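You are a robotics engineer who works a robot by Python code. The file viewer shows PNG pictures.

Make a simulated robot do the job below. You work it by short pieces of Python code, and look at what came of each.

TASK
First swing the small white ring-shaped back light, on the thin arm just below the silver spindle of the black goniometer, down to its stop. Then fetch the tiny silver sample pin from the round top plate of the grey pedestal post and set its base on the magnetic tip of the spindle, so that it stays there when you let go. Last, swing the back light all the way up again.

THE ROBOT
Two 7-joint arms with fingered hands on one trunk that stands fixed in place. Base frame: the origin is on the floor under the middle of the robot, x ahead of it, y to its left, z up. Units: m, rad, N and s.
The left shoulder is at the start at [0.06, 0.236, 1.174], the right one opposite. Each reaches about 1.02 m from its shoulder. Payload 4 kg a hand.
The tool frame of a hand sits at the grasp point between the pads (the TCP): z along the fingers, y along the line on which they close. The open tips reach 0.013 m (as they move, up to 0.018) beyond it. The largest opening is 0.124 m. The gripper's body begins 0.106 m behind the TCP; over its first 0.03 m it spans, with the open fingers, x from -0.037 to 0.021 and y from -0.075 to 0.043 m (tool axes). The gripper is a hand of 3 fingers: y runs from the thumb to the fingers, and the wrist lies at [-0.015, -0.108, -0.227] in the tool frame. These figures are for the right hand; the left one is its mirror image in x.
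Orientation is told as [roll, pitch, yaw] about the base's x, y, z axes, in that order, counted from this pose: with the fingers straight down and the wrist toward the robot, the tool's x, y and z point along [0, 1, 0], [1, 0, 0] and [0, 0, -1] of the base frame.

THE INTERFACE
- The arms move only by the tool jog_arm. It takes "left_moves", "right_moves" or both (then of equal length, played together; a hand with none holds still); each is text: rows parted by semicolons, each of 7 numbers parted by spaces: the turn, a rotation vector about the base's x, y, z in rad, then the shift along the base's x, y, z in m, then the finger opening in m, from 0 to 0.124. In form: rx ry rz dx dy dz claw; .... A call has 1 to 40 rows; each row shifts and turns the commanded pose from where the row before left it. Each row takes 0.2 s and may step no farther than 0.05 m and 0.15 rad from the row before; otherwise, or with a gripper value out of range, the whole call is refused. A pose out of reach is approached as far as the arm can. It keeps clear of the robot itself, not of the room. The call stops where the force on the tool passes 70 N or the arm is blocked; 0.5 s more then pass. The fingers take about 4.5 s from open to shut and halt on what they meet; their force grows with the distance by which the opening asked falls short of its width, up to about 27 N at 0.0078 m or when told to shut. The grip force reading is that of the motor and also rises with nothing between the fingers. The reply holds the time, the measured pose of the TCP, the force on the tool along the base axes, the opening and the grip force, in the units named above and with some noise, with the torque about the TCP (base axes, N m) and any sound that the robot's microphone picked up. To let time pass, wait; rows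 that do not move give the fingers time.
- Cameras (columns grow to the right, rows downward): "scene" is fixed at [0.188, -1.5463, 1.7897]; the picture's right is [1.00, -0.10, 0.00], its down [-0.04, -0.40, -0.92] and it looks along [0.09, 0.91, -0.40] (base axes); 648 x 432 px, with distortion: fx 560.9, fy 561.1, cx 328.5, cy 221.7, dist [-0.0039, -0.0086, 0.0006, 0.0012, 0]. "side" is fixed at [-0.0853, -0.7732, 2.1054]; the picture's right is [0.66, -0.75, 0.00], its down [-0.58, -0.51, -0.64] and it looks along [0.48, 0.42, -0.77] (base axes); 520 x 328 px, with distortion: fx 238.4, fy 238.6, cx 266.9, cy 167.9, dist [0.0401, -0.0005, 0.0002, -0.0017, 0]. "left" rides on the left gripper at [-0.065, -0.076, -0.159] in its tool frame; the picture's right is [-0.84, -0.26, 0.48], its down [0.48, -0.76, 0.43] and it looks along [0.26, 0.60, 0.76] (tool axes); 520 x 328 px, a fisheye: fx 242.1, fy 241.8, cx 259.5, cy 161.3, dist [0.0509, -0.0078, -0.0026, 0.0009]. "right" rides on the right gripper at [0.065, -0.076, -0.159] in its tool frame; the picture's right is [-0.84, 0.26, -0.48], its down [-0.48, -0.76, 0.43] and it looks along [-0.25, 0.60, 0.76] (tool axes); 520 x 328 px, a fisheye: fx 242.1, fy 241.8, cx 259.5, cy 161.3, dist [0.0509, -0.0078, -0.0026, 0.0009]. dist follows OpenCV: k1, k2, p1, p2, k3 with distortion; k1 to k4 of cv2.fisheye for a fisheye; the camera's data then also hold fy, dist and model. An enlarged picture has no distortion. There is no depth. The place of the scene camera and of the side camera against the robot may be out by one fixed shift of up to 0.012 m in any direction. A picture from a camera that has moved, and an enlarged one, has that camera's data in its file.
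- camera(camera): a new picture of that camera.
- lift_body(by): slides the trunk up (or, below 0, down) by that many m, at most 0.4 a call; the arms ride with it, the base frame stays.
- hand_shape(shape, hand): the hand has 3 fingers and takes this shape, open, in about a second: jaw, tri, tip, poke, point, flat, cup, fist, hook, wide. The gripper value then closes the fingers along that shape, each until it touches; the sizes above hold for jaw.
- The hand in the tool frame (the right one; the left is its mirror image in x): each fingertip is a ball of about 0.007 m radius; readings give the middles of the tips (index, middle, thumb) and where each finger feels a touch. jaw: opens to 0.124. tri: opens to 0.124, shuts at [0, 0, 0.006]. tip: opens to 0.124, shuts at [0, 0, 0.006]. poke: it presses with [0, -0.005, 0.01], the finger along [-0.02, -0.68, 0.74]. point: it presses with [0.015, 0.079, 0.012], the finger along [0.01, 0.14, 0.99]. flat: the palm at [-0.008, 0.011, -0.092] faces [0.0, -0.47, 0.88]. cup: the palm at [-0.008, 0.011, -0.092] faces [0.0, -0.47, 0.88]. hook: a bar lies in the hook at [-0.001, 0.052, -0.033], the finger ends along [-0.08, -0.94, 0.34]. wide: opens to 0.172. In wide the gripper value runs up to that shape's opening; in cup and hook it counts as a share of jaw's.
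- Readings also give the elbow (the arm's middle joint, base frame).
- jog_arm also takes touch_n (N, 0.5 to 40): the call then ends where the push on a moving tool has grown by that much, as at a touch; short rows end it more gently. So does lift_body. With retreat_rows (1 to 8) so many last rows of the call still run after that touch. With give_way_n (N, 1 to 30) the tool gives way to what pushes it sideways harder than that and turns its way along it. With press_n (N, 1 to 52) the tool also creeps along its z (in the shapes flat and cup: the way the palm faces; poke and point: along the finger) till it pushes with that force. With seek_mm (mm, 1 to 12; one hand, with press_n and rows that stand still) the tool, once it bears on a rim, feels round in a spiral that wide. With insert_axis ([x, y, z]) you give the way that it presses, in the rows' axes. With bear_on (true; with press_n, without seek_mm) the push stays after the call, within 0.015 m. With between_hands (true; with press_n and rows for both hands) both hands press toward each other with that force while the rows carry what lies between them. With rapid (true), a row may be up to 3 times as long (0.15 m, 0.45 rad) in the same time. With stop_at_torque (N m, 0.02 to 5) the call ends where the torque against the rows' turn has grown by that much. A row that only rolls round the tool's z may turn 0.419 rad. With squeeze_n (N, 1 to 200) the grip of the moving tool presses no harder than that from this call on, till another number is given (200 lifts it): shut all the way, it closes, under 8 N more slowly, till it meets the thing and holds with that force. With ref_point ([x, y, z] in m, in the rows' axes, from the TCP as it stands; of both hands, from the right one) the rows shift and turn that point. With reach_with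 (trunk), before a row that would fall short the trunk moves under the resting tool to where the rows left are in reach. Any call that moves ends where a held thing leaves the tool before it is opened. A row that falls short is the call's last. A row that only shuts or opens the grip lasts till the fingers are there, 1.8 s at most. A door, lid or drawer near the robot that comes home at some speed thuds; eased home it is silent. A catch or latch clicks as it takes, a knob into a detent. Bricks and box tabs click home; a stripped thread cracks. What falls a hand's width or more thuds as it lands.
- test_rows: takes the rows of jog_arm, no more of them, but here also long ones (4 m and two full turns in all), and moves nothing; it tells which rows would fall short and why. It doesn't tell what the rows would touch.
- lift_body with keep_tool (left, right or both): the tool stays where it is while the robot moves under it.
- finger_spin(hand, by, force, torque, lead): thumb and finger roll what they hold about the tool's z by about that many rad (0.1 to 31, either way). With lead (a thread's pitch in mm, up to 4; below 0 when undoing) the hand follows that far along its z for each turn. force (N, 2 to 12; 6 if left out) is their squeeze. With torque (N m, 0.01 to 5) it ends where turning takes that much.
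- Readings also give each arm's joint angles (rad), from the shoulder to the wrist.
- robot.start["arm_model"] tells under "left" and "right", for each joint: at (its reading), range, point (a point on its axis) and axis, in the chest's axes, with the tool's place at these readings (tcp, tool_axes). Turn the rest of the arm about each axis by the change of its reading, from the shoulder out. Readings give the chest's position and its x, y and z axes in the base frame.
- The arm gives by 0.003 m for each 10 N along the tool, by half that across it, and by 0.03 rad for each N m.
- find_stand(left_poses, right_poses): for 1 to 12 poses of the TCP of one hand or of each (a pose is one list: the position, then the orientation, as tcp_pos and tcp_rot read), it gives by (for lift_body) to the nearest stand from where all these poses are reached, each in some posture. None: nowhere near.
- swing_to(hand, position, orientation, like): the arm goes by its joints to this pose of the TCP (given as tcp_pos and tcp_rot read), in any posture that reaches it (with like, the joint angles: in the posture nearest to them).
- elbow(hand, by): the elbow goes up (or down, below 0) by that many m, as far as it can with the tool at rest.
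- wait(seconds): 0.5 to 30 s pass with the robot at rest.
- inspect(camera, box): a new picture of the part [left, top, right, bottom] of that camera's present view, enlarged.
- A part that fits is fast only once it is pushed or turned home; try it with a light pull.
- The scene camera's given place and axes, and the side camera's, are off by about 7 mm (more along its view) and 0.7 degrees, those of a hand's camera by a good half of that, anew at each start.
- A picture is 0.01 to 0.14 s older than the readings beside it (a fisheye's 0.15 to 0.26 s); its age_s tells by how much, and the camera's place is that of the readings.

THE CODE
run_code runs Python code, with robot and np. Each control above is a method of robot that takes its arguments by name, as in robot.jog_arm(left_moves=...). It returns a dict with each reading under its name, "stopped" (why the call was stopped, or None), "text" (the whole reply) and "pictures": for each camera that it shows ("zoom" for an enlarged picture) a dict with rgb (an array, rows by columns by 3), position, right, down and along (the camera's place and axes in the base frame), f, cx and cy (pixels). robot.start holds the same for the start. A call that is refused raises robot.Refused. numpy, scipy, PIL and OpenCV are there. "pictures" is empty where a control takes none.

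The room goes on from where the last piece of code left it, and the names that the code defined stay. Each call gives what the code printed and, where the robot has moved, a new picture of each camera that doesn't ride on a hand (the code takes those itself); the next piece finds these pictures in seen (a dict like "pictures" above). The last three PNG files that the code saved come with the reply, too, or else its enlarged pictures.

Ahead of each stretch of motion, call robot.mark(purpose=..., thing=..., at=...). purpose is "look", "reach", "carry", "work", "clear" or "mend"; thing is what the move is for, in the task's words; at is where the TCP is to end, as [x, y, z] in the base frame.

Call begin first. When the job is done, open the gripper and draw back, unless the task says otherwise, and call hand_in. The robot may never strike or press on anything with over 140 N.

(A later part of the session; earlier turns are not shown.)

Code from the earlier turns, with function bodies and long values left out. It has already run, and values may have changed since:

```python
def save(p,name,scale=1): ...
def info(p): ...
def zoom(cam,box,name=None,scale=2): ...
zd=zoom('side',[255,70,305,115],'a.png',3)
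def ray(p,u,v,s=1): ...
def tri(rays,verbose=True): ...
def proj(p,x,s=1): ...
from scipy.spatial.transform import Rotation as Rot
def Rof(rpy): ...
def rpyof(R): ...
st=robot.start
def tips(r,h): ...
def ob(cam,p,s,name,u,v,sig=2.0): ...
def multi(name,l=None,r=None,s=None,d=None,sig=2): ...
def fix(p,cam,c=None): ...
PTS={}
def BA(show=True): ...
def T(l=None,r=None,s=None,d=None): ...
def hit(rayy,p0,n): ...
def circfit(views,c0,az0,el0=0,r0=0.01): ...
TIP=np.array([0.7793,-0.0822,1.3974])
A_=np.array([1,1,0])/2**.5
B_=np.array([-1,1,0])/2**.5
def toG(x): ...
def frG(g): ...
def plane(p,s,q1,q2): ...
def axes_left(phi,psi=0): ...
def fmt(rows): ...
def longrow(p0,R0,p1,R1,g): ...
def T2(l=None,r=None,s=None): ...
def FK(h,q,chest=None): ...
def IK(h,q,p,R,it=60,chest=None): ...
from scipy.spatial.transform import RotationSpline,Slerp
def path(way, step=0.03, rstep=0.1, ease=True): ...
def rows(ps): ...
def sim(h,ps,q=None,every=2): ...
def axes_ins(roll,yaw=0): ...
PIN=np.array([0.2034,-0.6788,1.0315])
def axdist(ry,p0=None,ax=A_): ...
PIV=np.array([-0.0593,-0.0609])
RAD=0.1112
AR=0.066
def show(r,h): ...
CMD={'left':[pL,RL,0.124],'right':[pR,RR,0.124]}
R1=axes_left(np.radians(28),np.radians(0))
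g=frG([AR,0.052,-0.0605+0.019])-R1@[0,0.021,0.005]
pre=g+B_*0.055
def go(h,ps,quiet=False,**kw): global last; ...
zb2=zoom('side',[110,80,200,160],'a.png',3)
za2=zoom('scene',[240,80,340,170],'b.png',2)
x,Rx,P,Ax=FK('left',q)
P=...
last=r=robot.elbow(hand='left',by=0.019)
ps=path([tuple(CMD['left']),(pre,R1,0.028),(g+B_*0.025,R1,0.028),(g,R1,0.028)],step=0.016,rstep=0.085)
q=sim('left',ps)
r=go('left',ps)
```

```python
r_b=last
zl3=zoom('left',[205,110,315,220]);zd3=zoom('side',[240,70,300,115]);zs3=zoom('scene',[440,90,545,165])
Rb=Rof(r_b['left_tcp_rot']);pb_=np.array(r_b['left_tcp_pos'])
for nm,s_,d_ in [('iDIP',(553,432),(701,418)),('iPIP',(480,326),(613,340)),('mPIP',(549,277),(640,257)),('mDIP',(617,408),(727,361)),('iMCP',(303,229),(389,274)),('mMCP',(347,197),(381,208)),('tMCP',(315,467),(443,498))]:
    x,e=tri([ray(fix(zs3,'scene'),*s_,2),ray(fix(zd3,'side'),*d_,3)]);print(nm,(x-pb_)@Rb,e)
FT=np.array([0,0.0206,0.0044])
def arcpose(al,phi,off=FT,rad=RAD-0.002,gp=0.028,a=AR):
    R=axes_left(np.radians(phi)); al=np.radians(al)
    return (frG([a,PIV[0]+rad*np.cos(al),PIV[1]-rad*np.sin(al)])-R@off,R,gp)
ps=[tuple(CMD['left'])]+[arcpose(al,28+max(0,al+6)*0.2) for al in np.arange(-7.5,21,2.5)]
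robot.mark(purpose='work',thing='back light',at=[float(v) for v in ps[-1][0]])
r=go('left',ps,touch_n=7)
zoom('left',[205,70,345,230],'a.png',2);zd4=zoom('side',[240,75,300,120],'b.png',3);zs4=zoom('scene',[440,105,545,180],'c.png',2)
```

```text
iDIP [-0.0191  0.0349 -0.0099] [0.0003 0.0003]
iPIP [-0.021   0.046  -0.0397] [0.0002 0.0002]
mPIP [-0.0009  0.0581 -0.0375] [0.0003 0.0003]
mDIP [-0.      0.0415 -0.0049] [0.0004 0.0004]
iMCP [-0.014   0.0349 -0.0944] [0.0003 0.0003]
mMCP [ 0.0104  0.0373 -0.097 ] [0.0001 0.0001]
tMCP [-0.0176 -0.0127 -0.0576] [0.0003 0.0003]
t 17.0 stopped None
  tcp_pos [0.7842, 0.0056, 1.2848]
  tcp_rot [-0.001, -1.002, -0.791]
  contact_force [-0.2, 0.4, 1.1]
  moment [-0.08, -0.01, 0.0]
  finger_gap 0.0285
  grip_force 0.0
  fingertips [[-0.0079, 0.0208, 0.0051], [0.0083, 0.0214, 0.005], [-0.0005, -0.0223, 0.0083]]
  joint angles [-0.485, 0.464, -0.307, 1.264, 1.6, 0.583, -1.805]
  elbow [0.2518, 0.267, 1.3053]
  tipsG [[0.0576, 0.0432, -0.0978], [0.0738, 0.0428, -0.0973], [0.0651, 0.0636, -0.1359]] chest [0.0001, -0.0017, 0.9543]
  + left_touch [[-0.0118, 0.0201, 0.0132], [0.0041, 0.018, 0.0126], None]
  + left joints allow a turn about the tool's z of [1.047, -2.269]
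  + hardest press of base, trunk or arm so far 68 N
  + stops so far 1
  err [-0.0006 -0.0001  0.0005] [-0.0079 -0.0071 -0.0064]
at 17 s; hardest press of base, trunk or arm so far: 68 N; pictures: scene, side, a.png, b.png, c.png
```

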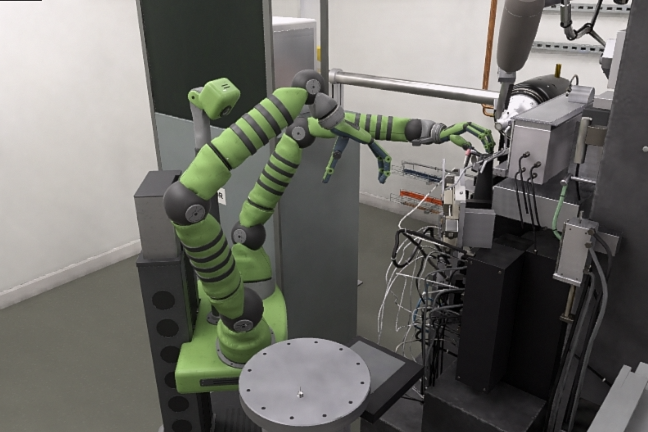

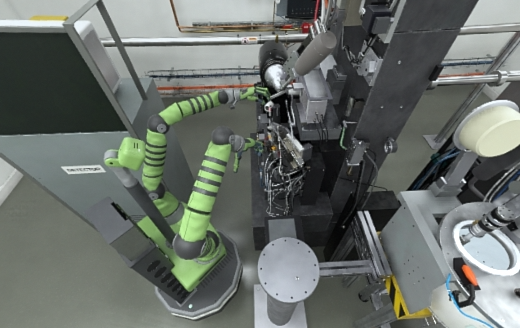

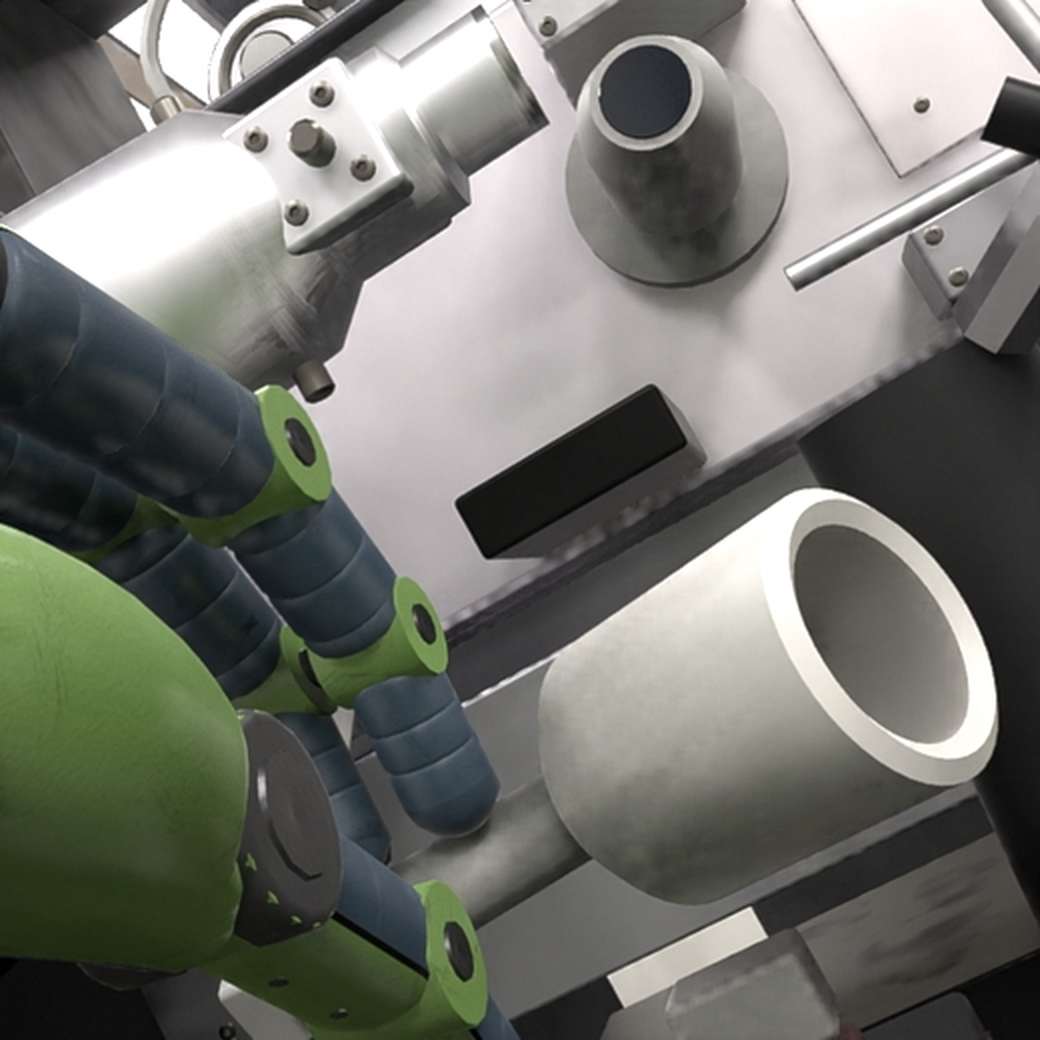

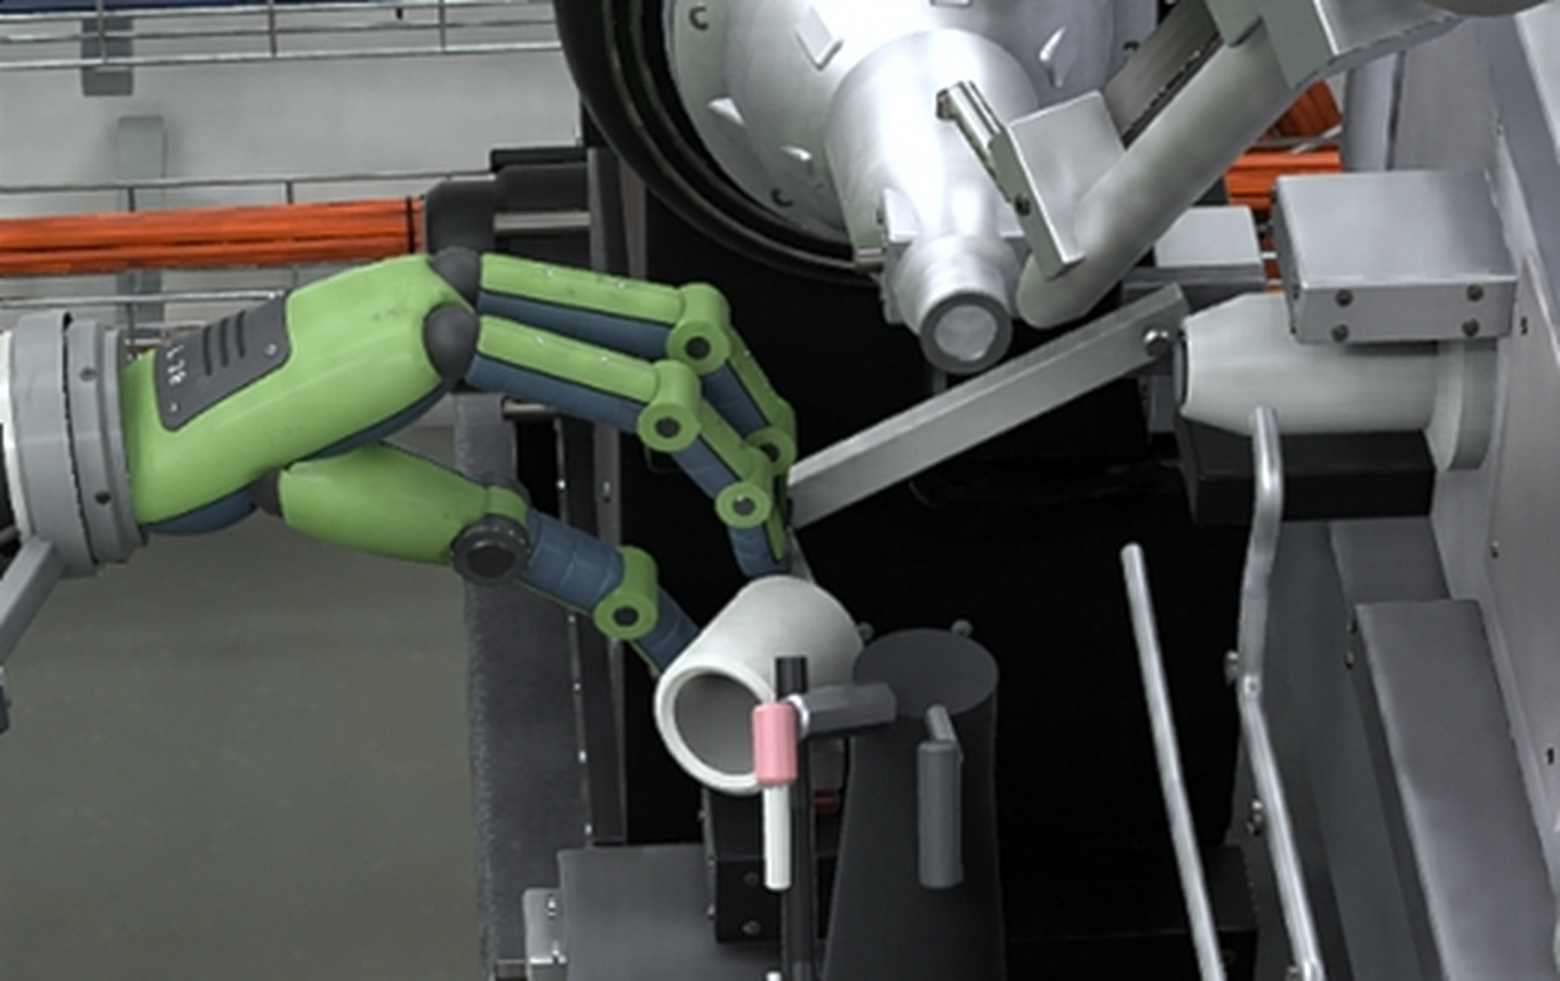

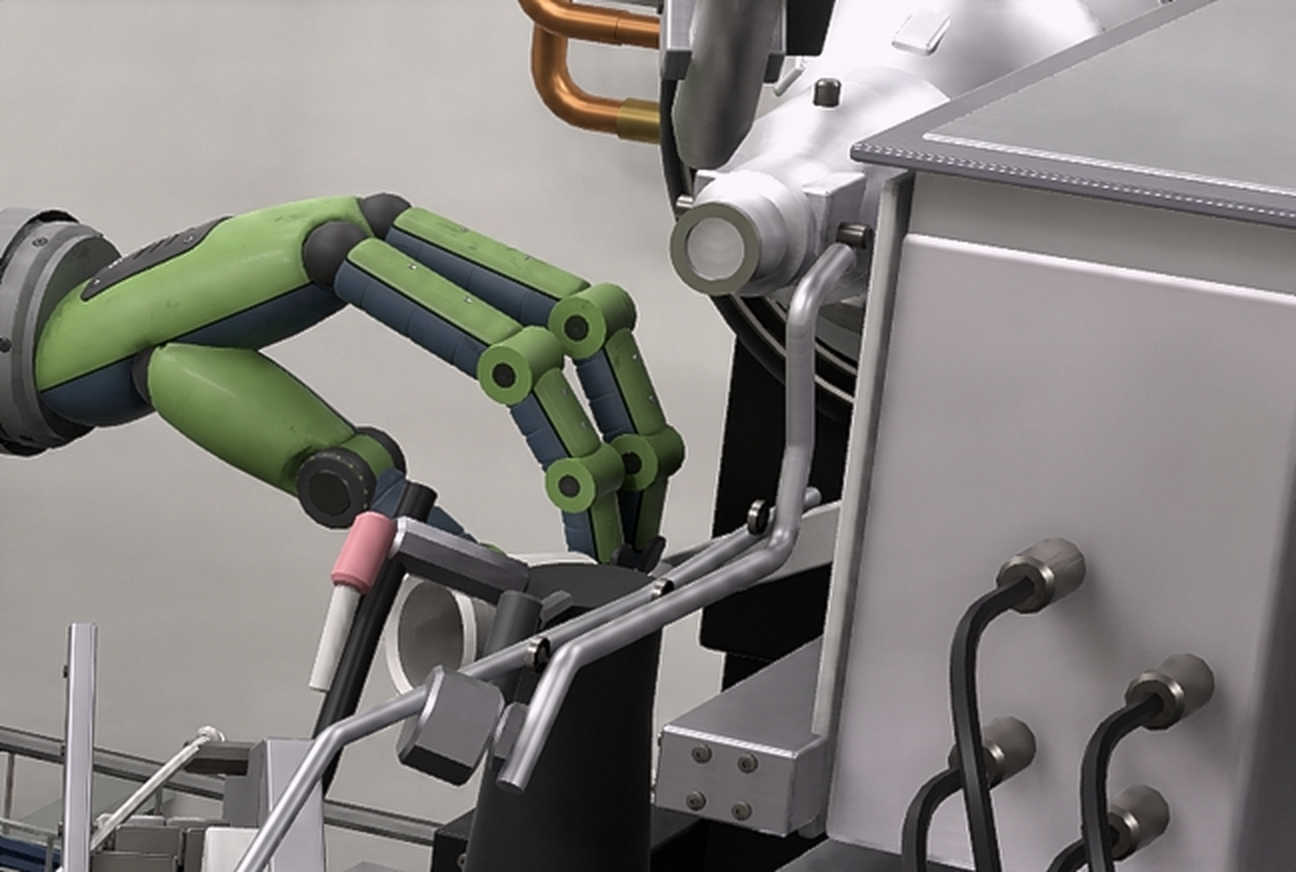

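```python
ps=[tuple(CMD['left'])]+[arcpose(al,33.2+(al-20)*0.6) for al in np.arange(21,28.5,1.0)]
robot.mark(purpose='work',thing='back light',at=[float(v) for v in ps[-1][0]])
r=go('left',ps,touch_n=4)
zl5=zoom('left',[240,130,350,250],'a.png',2);zd5=zoom('side',[255,80,300,120],'b.png',3)
```

```text
t: 18.8
left_tcp_pos: [0.7864, 0.0039, 1.2794]
left_tcp_rot: [0.008, -0.943, -0.79]
left_contact_force: [0.2, -0.9, 2.8]
left_moment: [-0.06, -0.04, 0.0]
left_finger_gap: 0.0301
left_grip_force: 0.0
left_shape: jaw
left_fingertips: [[-0.0081, 0.0227, 0.0047], [0.0077, 0.0219, 0.004], [-0.0005, -0.0223, 0.0083]]
left_touch: [[-0.0119, 0.0215, 0.0132], [0.0041, 0.0189, 0.0129], -]
left_joint angles:
t 18.8 stopped stopped in row 7 (left hand): the force on the tool changed by as much as was asked; the commanded pose now lies on the row's line, as far along as the tool got
  tcp_pos [0.7864, 0.0039, 1.2794]
  tcp_rot [0.008, -0.943, -0.79]
  contact_force [0.2, -0.9, 2.8]
  moment [-0.06, -0.04, 0.0]
  finger_gap 0.0301
  grip_force 0.0
  fingertips [[-0.0081, 0.0227, 0.0047], [0.0077, 0.0219, 0.004], [-0.0005, -0.0223, 0.0083]]
  joint angles [-0.511, 0.48, -0.342, 1.223, 1.473, 0.576, -1.67]
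  elbow [0.2552, 0.2617, 1.3029]
  tipsG [[0.0578, 0.0387, -0.1024], [0.0736, 0.0398, -0.1026], [0.0655, 0.0622, -0.1409]] chest [0.0002, -0.0018, 0.9543]
  + left_touch [[-0.0119, 0.0215, 0.0132], [0.0041, 0.0189, 0.0129], None]
  + left joints allow a turn about the tool's z of [0.873, -0.524]
  + hardest press of base, trunk or arm so far 68 N
  + stops so far 1
  + stopped in row 7 (left hand) the force on the tool changed by as much as was asked; the commanded pose now lies on the row's line, as far along as the tool got
  err [-0.0019  0.0018  0.0077] [-0.0217 -0.0284  0.0018]
at 19 s; hardest press of base, trunk or arm so far: 68 N; pictures: scene, side, a.png, b.png
```

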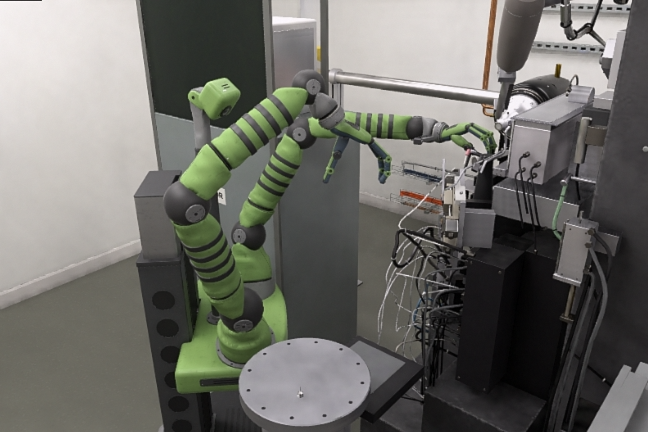

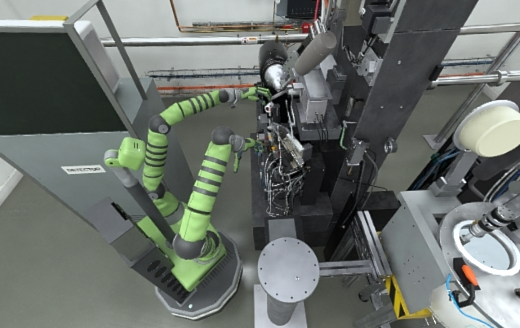

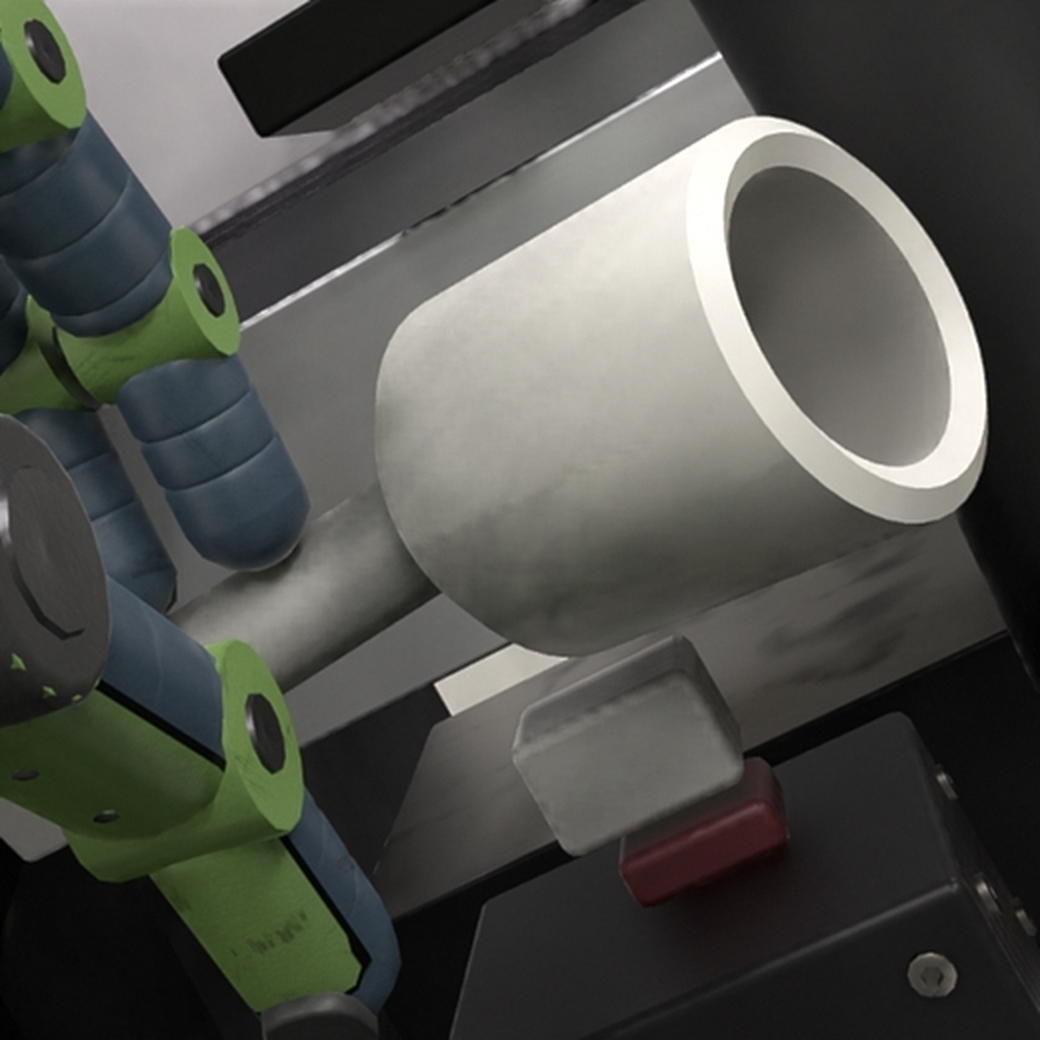

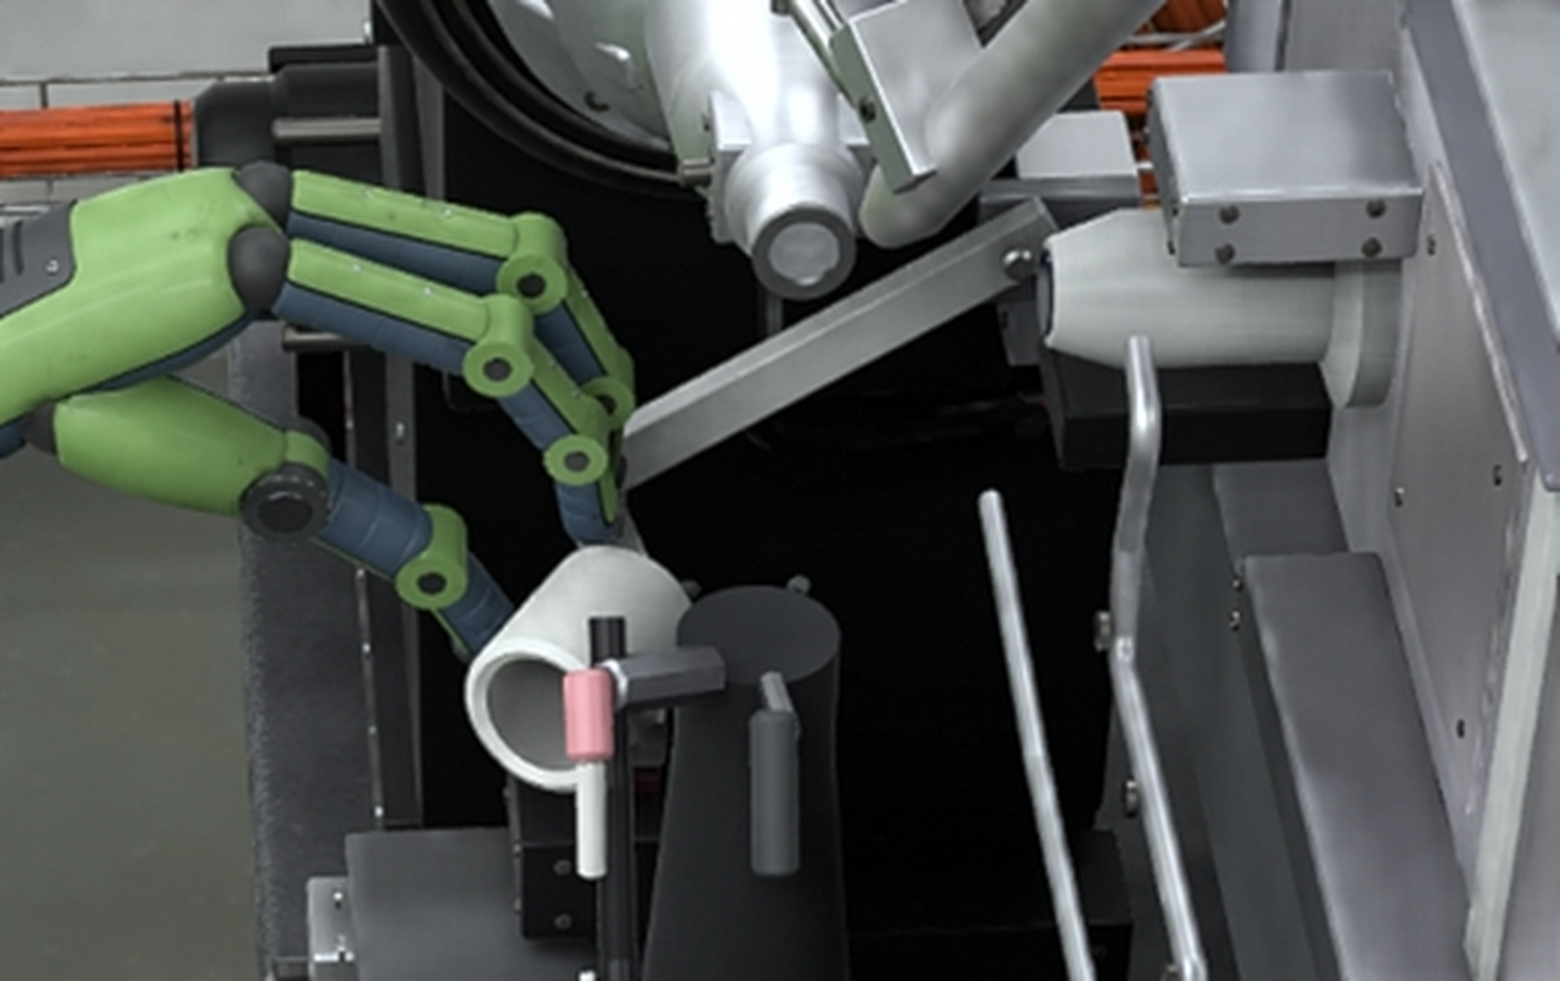

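```python
def armangle(p,q1,q2,s=3):
    a,b=[toG(hit(ray(fix(p,'side'),*q,s),frG([0.091,0,0]),A_)) for q in (q1,q2)];d=a-b;return np.degrees(np.arctan2(-d[2],d[1]))
print('down',armangle(zd5,(627,488),(1000,284)),'start',armangle(zd,(540,481),(900,467)))
for yaw in [-0.3]:
    Rg=Rof([0,0,yaw])
    ps=path([tuple(CMD['right']),(PIN+[0.02,0.06,0.13],Rg,0.05),(PIN+[0,0,0.05],Rg,0.05),(PIN+[0,0,0.012],Rg,0.04)]);print('right');qg=sim('right',ps,every=4)
    Ri=axes_ins(np.radians(28))
    for fr,pm in [(0.3,[0.42,-0.45,1.36]),(0.5,[0.48,-0.42,1.42])]:
        Rm=Slerp([0,1],Rot.from_matrix([Rg,Ri]))(fr).as_matrix()
        ps=path([(PIN+[0,0,0.012],Rg,0.04),(PIN+[0.005,0.005,0.08],Rg,0.04),(np.array(pm),Rm,0),(frG([-0.13,0.05,0.015]),Ri,0),(TIP,Ri,0)]);print(fr);q=sim('right',ps,qg,every=3)
```

```text
down 30.663722190208873 start -0.09245650281223103
right
0 [-0.12 -0.31  0.37  1.45 -0.45  1.51  0.31] elb [-0.027 -0.367  1.322] wr [ 0.253 -0.271  1.55 ] 0.0
4 [-0.11 -0.45  0.19  1.55 -0.42  1.47  0.18] elb [-0.078 -0.372  1.305] wr [ 0.221 -0.343  1.527] 0.0
8 [-0.1  -0.57 -0.03  1.63 -0.44  1.43  0.04] elb [-0.123 -0.376  1.282] wr [ 0.181 -0.434  1.491] 0.0
12 [-0.1  -0.65 -0.28  1.68 -0.49  1.35 -0.11] elb [-0.15  -0.384  1.261] wr [ 0.144 -0.526  1.443] 0.0
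16 [-0.17 -0.7  -0.56  1.69 -0.54  1.24 -0.29] elb [-0.165 -0.404  1.24 ] wr [ 0.11  -0.618  1.374] 0.0
20 [-0.23 -0.76 -0.78  1.81 -0.6   1.07 -0.38] elb [-0.182 -0.422  1.214] wr [ 0.096 -0.662  1.281] 0.0
21 [-0.23 -0.77 -0.8   1.84 -0.61  1.05 -0.38] elb [-0.184 -0.422  1.212] wr [ 0.096 -0.661  1.27 ] 0.0
0.3
0 [-0.23 -0.77 -0.8   1.84 -0.61  1.05 -0.38] elb [-0.184 -0.422  1.212] wr [ 0.096 -0.661  1.27 ] 0.0
3 [-0.23 -0.72 -0.71  1.71 -0.57  1.17 -0.37] elb [-0.169 -0.42   1.227] wr [ 0.1   -0.657  1.33 ] 0.0
6 [-0.23 -0.62 -0.6   1.53 -0.51  1.31 -0.31] elb [-0.135 -0.418  1.253] wr [ 0.122 -0.64   1.408] 0.0
9 [-0.23 -0.5  -0.51  1.37 -0.44  1.41 -0.19] elb [-0.092 -0.413  1.279] wr [ 0.162 -0.61   1.471] 0.0
12 [-0.23 -0.37 -0.42  1.23 -0.36  1.48 -0.01] elb [-0.045 -0.406  1.301] wr [ 0.209 -0.572  1.519] 0.0
15 [-0.23 -0.26 -0.33  1.12 -0.28  1.51  0.24] elb [-0.003 -0.398  1.315] wr [ 0.255 -0.531  1.551] 0.0
18 [-0.24 -0.21 -0.23  1.12 -0.21  1.44  0.57] elb [ 0.018 -0.391  1.321] wr [ 0.288 -0.488  1.56 ] 0.0
21 [-0.24 -0.22 -0.12  1.25 -0.17  1.24  0.97] elb [ 0.013 -0.388  1.322] wr [ 0.309 -0.436  1.544] 0.0
24 [-0.22 -0.23  0.01  1.43 -0.2   0.94  1.4 ] elb [ 0.007 -0.383  1.323] wr [ 0.329 -0.37   1.512] 0.0
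27 [-0.15 -0.18  0.19  1.55 -0.35  0.67  1.87] elb [ 0.026 -0.371  1.33 ] wr [ 0.361 -0.296  1.476] 0.0
30 [-0.08 -0.03  0.37  1.53 -0.69  0.54  2.35] elb [ 0.083 -0.358  1.335] wr [ 0.414 -0.231  1.451] 0.0
33 [-0.13  0.19  0.4   1.35 -0.9   0.57  2.51] elb [ 0.167 -0.341  1.325] wr [ 0.489 -0.191  1.44 ] 0.0
36 [-0.17  0.36  0.4   1.16 -0.94  0.61  2.47] elb [ 0.228 -0.318  1.307] wr [ 0.547 -0.17   1.435] 0.0
0.5
0 [-0.23 -0.77 -0.8   1.84 -0.61  1.05 -0.38] elb [-0.184 -0.422  1.212] wr [ 0.096 -0.661  1.27 ] 0.0
3 [-0.22 -0.72 -0.71  1.71 -0.57  1.17 -0.37] elb [-0.169 -0.42   1.227] wr [ 0.1   -0.657  1.33 ] 0.0
6 [-0.24 -0.61 -0.62  1.5  -0.49  1.32 -0.31] elb [-0.131 -0.421  1.254] wr [ 0.121 -0.647  1.411] 0.0
9 [-0.27 -0.46 -0.58  1.27 -0.4   1.45 -0.21] elb [-0.077 -0.421  1.282] wr [ 0.158 -0.632  1.481] 0.0
12 [-0.31 -0.29 -0.59  1.04 -0.27  1.56 -0.05] elb [-0.014 -0.414  1.305] wr [ 0.204 -0.61   1.537] 0.0
15 [-0.34 -0.14 -0.62  0.85 -0.11  1.63  0.16] elb [ 0.045 -0.401  1.319] wr [ 0.25  -0.581  1.574] 0.0
18 [-0.38 -0.07 -0.56  0.8  -0.03  1.58  0.47] elb [ 0.073 -0.39   1.324] wr [ 0.29  -0.541  1.587] 0.0
21 [-0.44 -0.12 -0.41  0.98 -0.11  1.37  0.88] elb [ 0.056 -0.391  1.323] wr [ 0.317 -0.485  1.574] 0.0
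24 [-0.46 -0.19 -0.24  1.26 -0.21  1.06  1.32] elb [ 0.031 -0.396  1.32 ] wr [ 0.334 -0.411  1.538] 0.0
27 [-0.42 -0.18 -0.08  1.47 -0.36  0.77  1.78] elb [ 0.03  -0.389  1.323] wr [ 0.356 -0.328  1.495] 0.0
30 [-0.36 -0.08  0.07  1.54 -0.62  0.58  2.25] elb [ 0.065 -0.369  1.332] wr [ 0.396 -0.251  1.459] 0.0
33 [-0.37  0.1   0.11  1.43 -0.8   0.53  2.46] elb [ 0.133 -0.34   1.334] wr [ 0.462 -0.201  1.442] 0.0
36 [-0.35  0.31  0.12  1.19 -0.77  0.55  2.4 ] elb [ 0.208 -0.306  1.319] wr [ 0.537 -0.174  1.436] 0.0
37 [-0.35  0.34  0.12  1.16 -0.77  0.56  2.39] elb [ 0.218 -0.301  1.316] wr [ 0.547 -0.17   1.435] 0.0
at 19 s; hardest press of base, trunk or arm so far: 68 N; pictures: none, as the robot has not moved
```

```python
pl_=arcpose(20,36)
robot.mark(purpose='clear',thing='back light',at=[float(v) for v in pl_[0]])
r=go('left',[tuple(CMD['left']),pl_],quiet=True)
Rg=Rof([0,0,-0.3])
ps=path([tuple(CMD['right']),(PIN+[0.025,0.07,0.13],Rg,0.056),(PIN+[0,0,0.042],Rg,0.05)],step=0.028)
robot.mark(purpose='reach',thing='sample pin',at=[float(v) for v in PIN+[0,0,0.014]])
r=go('right',ps); r_c=r; show(r,'left')
save(robot.camera(camera='right')['pictures']['right'],'a.png',2)
zs6=zoom('scene',[245,335,355,410],'b.png',2);zd6=zoom('side',[255,80,300,120],'c.png',3)
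```

```text
err [-0.0011  0.0008  0.0004] [ 0.0049  0.0099 -0.0014]
t 25.0 stopped None
  tcp_pos [0.202, -0.6781, 1.0737]
  tcp_rot [-0.005, 0.006, -0.299]
  contact_force [0.1, 0.0, -0.6]
  moment [-0.03, 0.02, -0.01]
  finger_gap 0.0514
  grip_force 0.0
  fingertips [[0.008, 0.0322, 0.0041], [-0.0089, 0.0325, 0.0054], [0.0002, -0.0331, 0.007]]
  joint angles [-0.22, -0.749, -0.747, 1.765, -0.586, 1.122, -0.384]
  elbow [-0.1794, -0.4184, 1.2205]
  tipsG [[-0.8075, -0.0379, -0.328], [-0.8223, -0.046, -0.3293], [-0.8449, 0.0162, -0.3305]] chest [0.0015, -0.0007, 0.9544]
  + right joints allow a turn about the tool's z of [3.316, -1.571]
  + hardest press of base, trunk or arm so far 68 N
  + stops so far 1
  err [-0.0014  0.0007  0.0002] [-0.003   0.0072  0.001 ]
t 25.0 stopped None
  tcp_pos [0.7822, 0.0073, 1.2843]
  tcp_rot [-0.004, -0.933, -0.784]
  contact_force [-0.6, 0.3, 0.9]
  moment [-0.01, 0.04, -0.07]
  finger_gap 0.0293
  grip_force 0.1
  fingertips [[-0.0074, 0.0197, 0.005], [0.0095, 0.0204, 0.0048], [-0.0005, -0.0223, 0.0083]]
  joint angles [-0.52, 0.475, -0.353, 1.215, 1.438, 0.579, -1.625]
  elbow [0.2546, 0.2632, 1.3045]
  tipsG [[0.0579, 0.0455, -0.1002], [0.0748, 0.0452, -0.0996], [0.0648, 0.0678, -0.136]] chest [0.0015, -0.0007, 0.9544]
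  + right joints allow a turn about the tool's z of [3.316, -1.571]
  + hardest press of base, trunk or arm so far 68 N
  + stops so far 1
at 25 s; hardest press of base, trunk or arm so far: 68 N; pictures: scene, side, a.png, b.png, c.png
```

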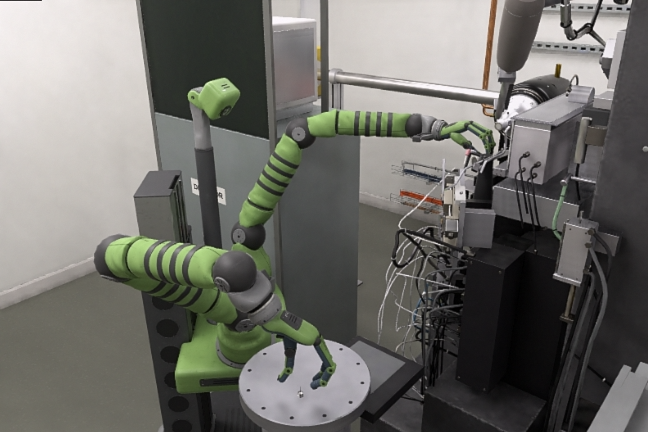

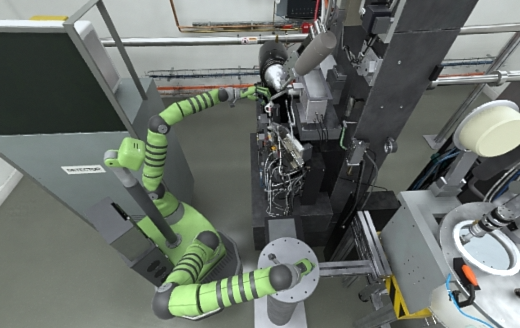

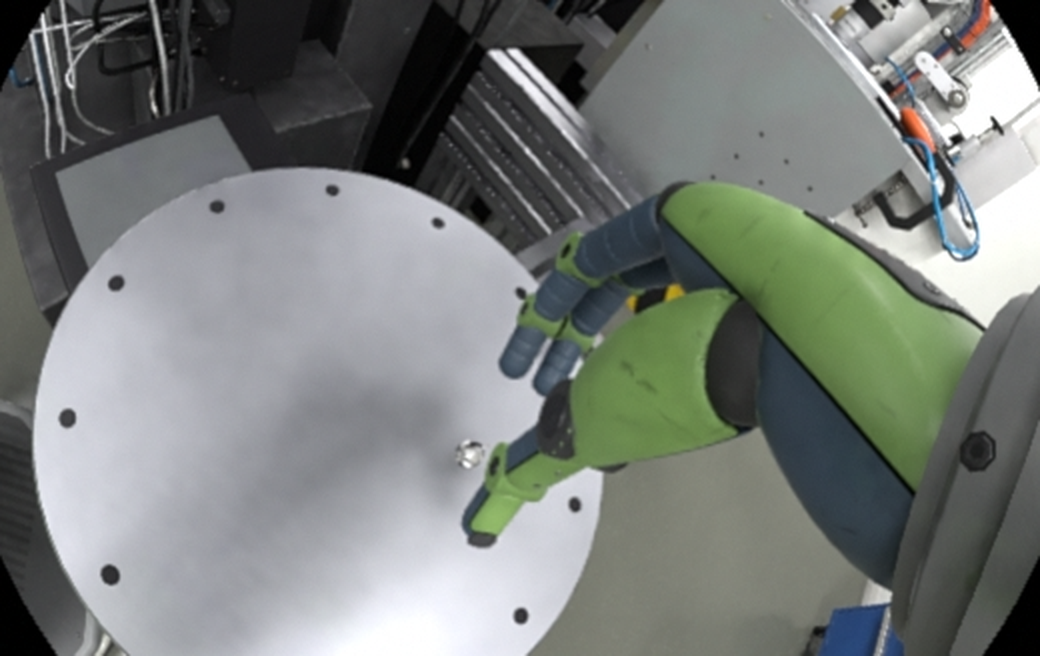

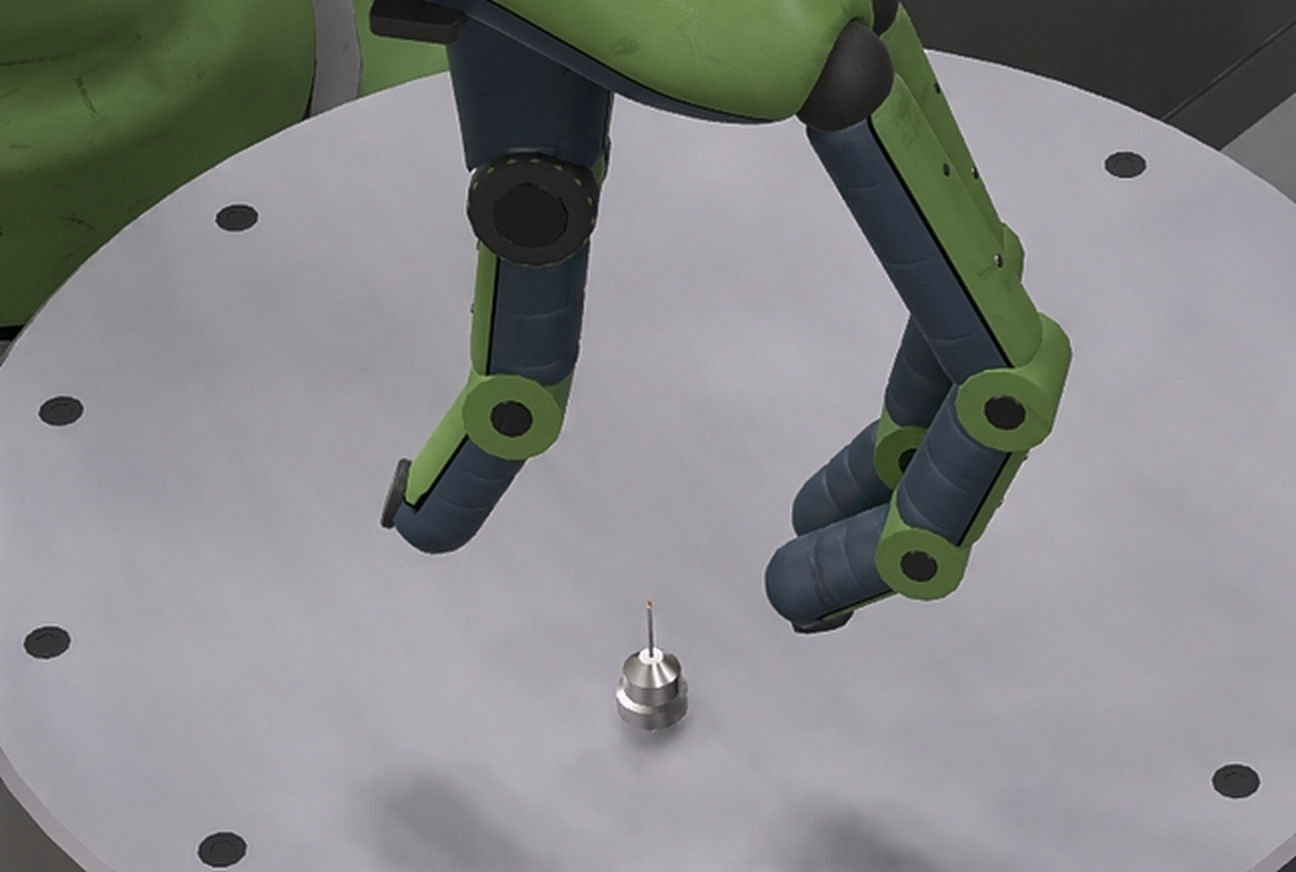

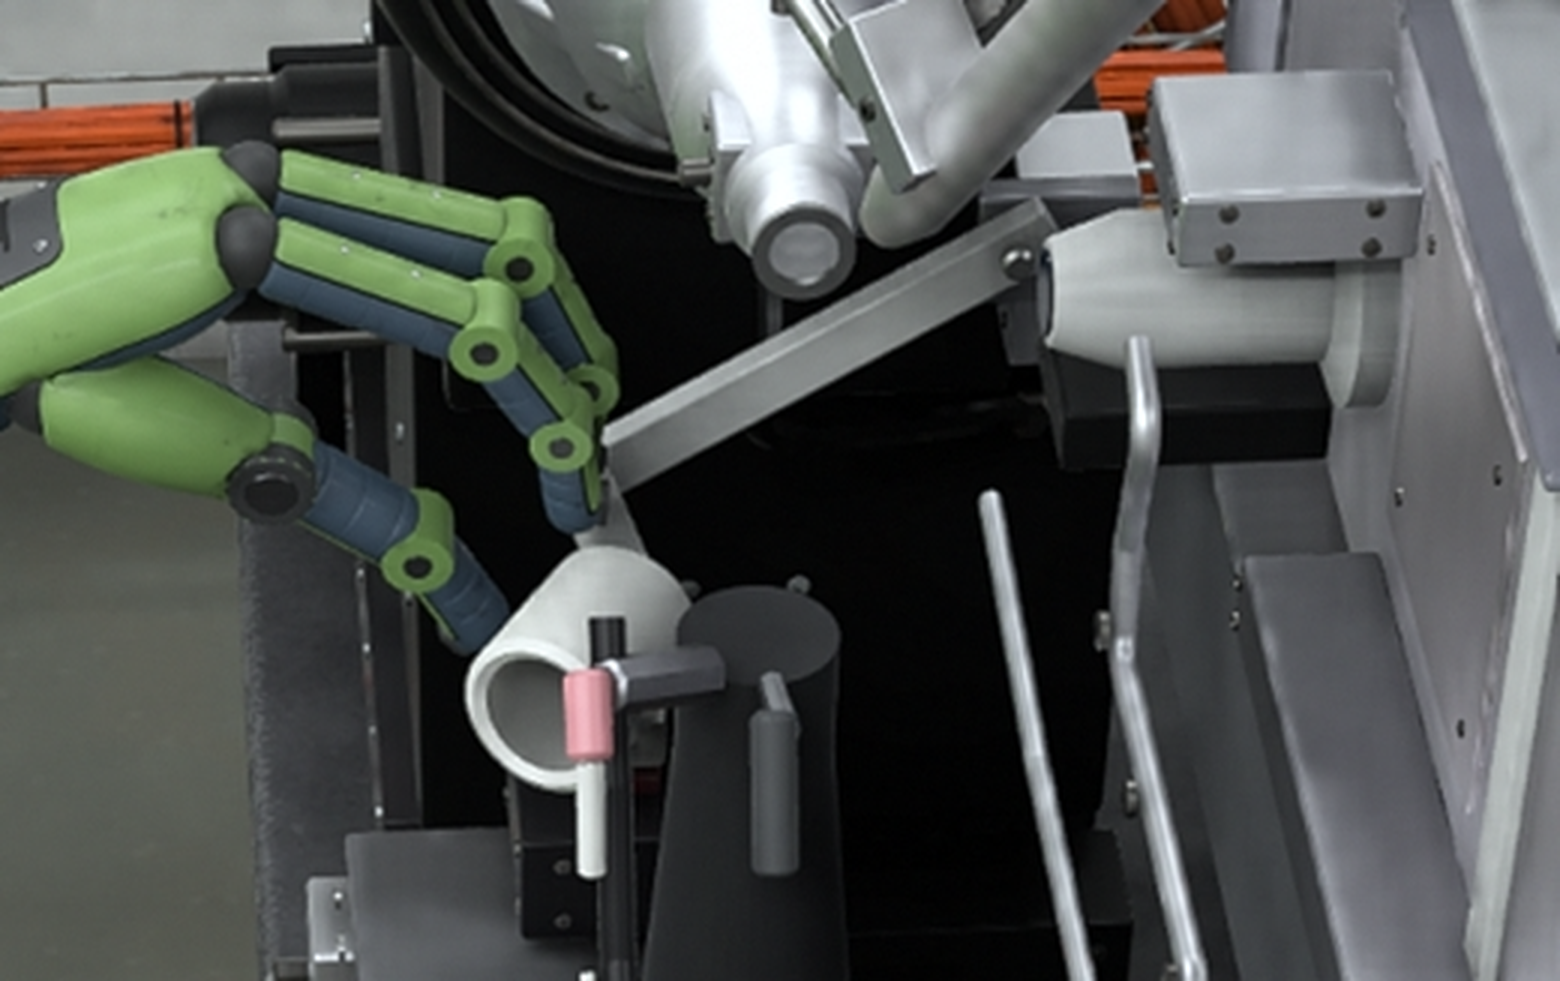

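```python
from scipy import ndimage as ndi
def fishpx(cam,x,p=None):
    p=fix(p if p is not None else robot.camera(camera=cam)['pictures'][cam],cam)
    d=np.array(x)-p['position'];c=np.array([d@p['right'],d@p['down'],d@p['along']]);rr=np.hypot(c[0],c[1]);th=np.arctan2(rr,c[2]);k=p['dist']
    td=th*(1+k[0]*th**2+k[1]*th**4+k[2]*th**6+k[3]*th**8);return np.array([p['cx']+p['f']*td*c[0]/rr,p['cy']+p['fy']*td*c[1]/rr])
def zat(cam,x,half,name=None,scale=2):
    if cam in('left','right'): u,v=fishpx(cam,x);W,H=520,328
    else: u,v=proj(fix(st['pictures'][cam],cam),x);H,W=st['pictures'][cam]['rgb'].shape[:2]
    return zoom(cam,[max(0,u-half),max(0,v-half),min(W,u+half),min(H,v+half)],name,scale)
def blob(p,uv):
    im=p['rgb'].mean(2); u,v=uv.astype(int); loc=im[max(0,v-70):v+70,max(0,u-70):u+70]; thr=(np.median(loc)+np.percentile(loc,2))/2
    lab,n=ndi.label(im<thr); l=lab[v,u]
    if l==0: return None
    c=ndi.center_of_mass(ndi.binary_fill_holes(lab==l)); return np.array([c[1],c[0]]),(lab==l).sum()
for i in [0,1,2,5,6,9,10,11]:
    p=zat('right',PTS['H%d'%i],25); uv=proj(fix(p,'right'),PTS['H%d'%i]); b=blob(p,uv); print(i,uv,b)
    if b is not None and b[1]<9000: ob('right',p,1,'H%d'%i,*b[0],1.0)
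zrp=zat('right',PIN+[0,0,0.01],25,'a.png'); zrf2=zoom('right',[235,150,300,215],'b.png')
print([proj(fix(zrp,'right'),PIN+[0,0,h],2) for h in [0,0.0106,0.022]])
print([proj(fix(zrf2,'right'),t,2) for t in tips(r_c,'right')]);print([proj(fix(zs6,'scene'),t,2) for t in tips(r_c,'right')])
```

```text
0 [294.8957 283.6916] (array([288.7549, 271.5824]), np.int64(2950))
1 [282.6498 279.8561] (array([276.817 , 267.2756]), np.int64(2732))
2 [273.2242 267.6074] (array([267.944 , 256.1105]), np.int64(2019))
5 [252.1604 252.2626] (array([247.4576, 242.1586]), np.int64(3103))
6 [260.5532 279.9862] (array([254.5241, 271.0115]), np.int64(5381))
9 [308.3031 228.3108] (array([299.4981, 222.9095]), np.int64(3746))
10 [306.7006 243.4754] (array([296.4999, 235.2512]), np.int64(3439))
11 [297.9079 271.8874] (array([290.3176, 261.8546]), np.int64(3391))
[array([465.2639, 545.1274]), array([544.9101, 503.7847]), array([637.8656, 455.5335])]
[array([337.1153, 508.4001]), array([588.1873, 655.0222]), array([  57.7222, 1818.2036])]
[array([841.4438, 517.6458]), array([819.7288, 591.0633]), array([450.0733, 508.0522])]
at 25 s; hardest press of base, trunk or arm so far: 68 N; pictures: a.png, b.png
```

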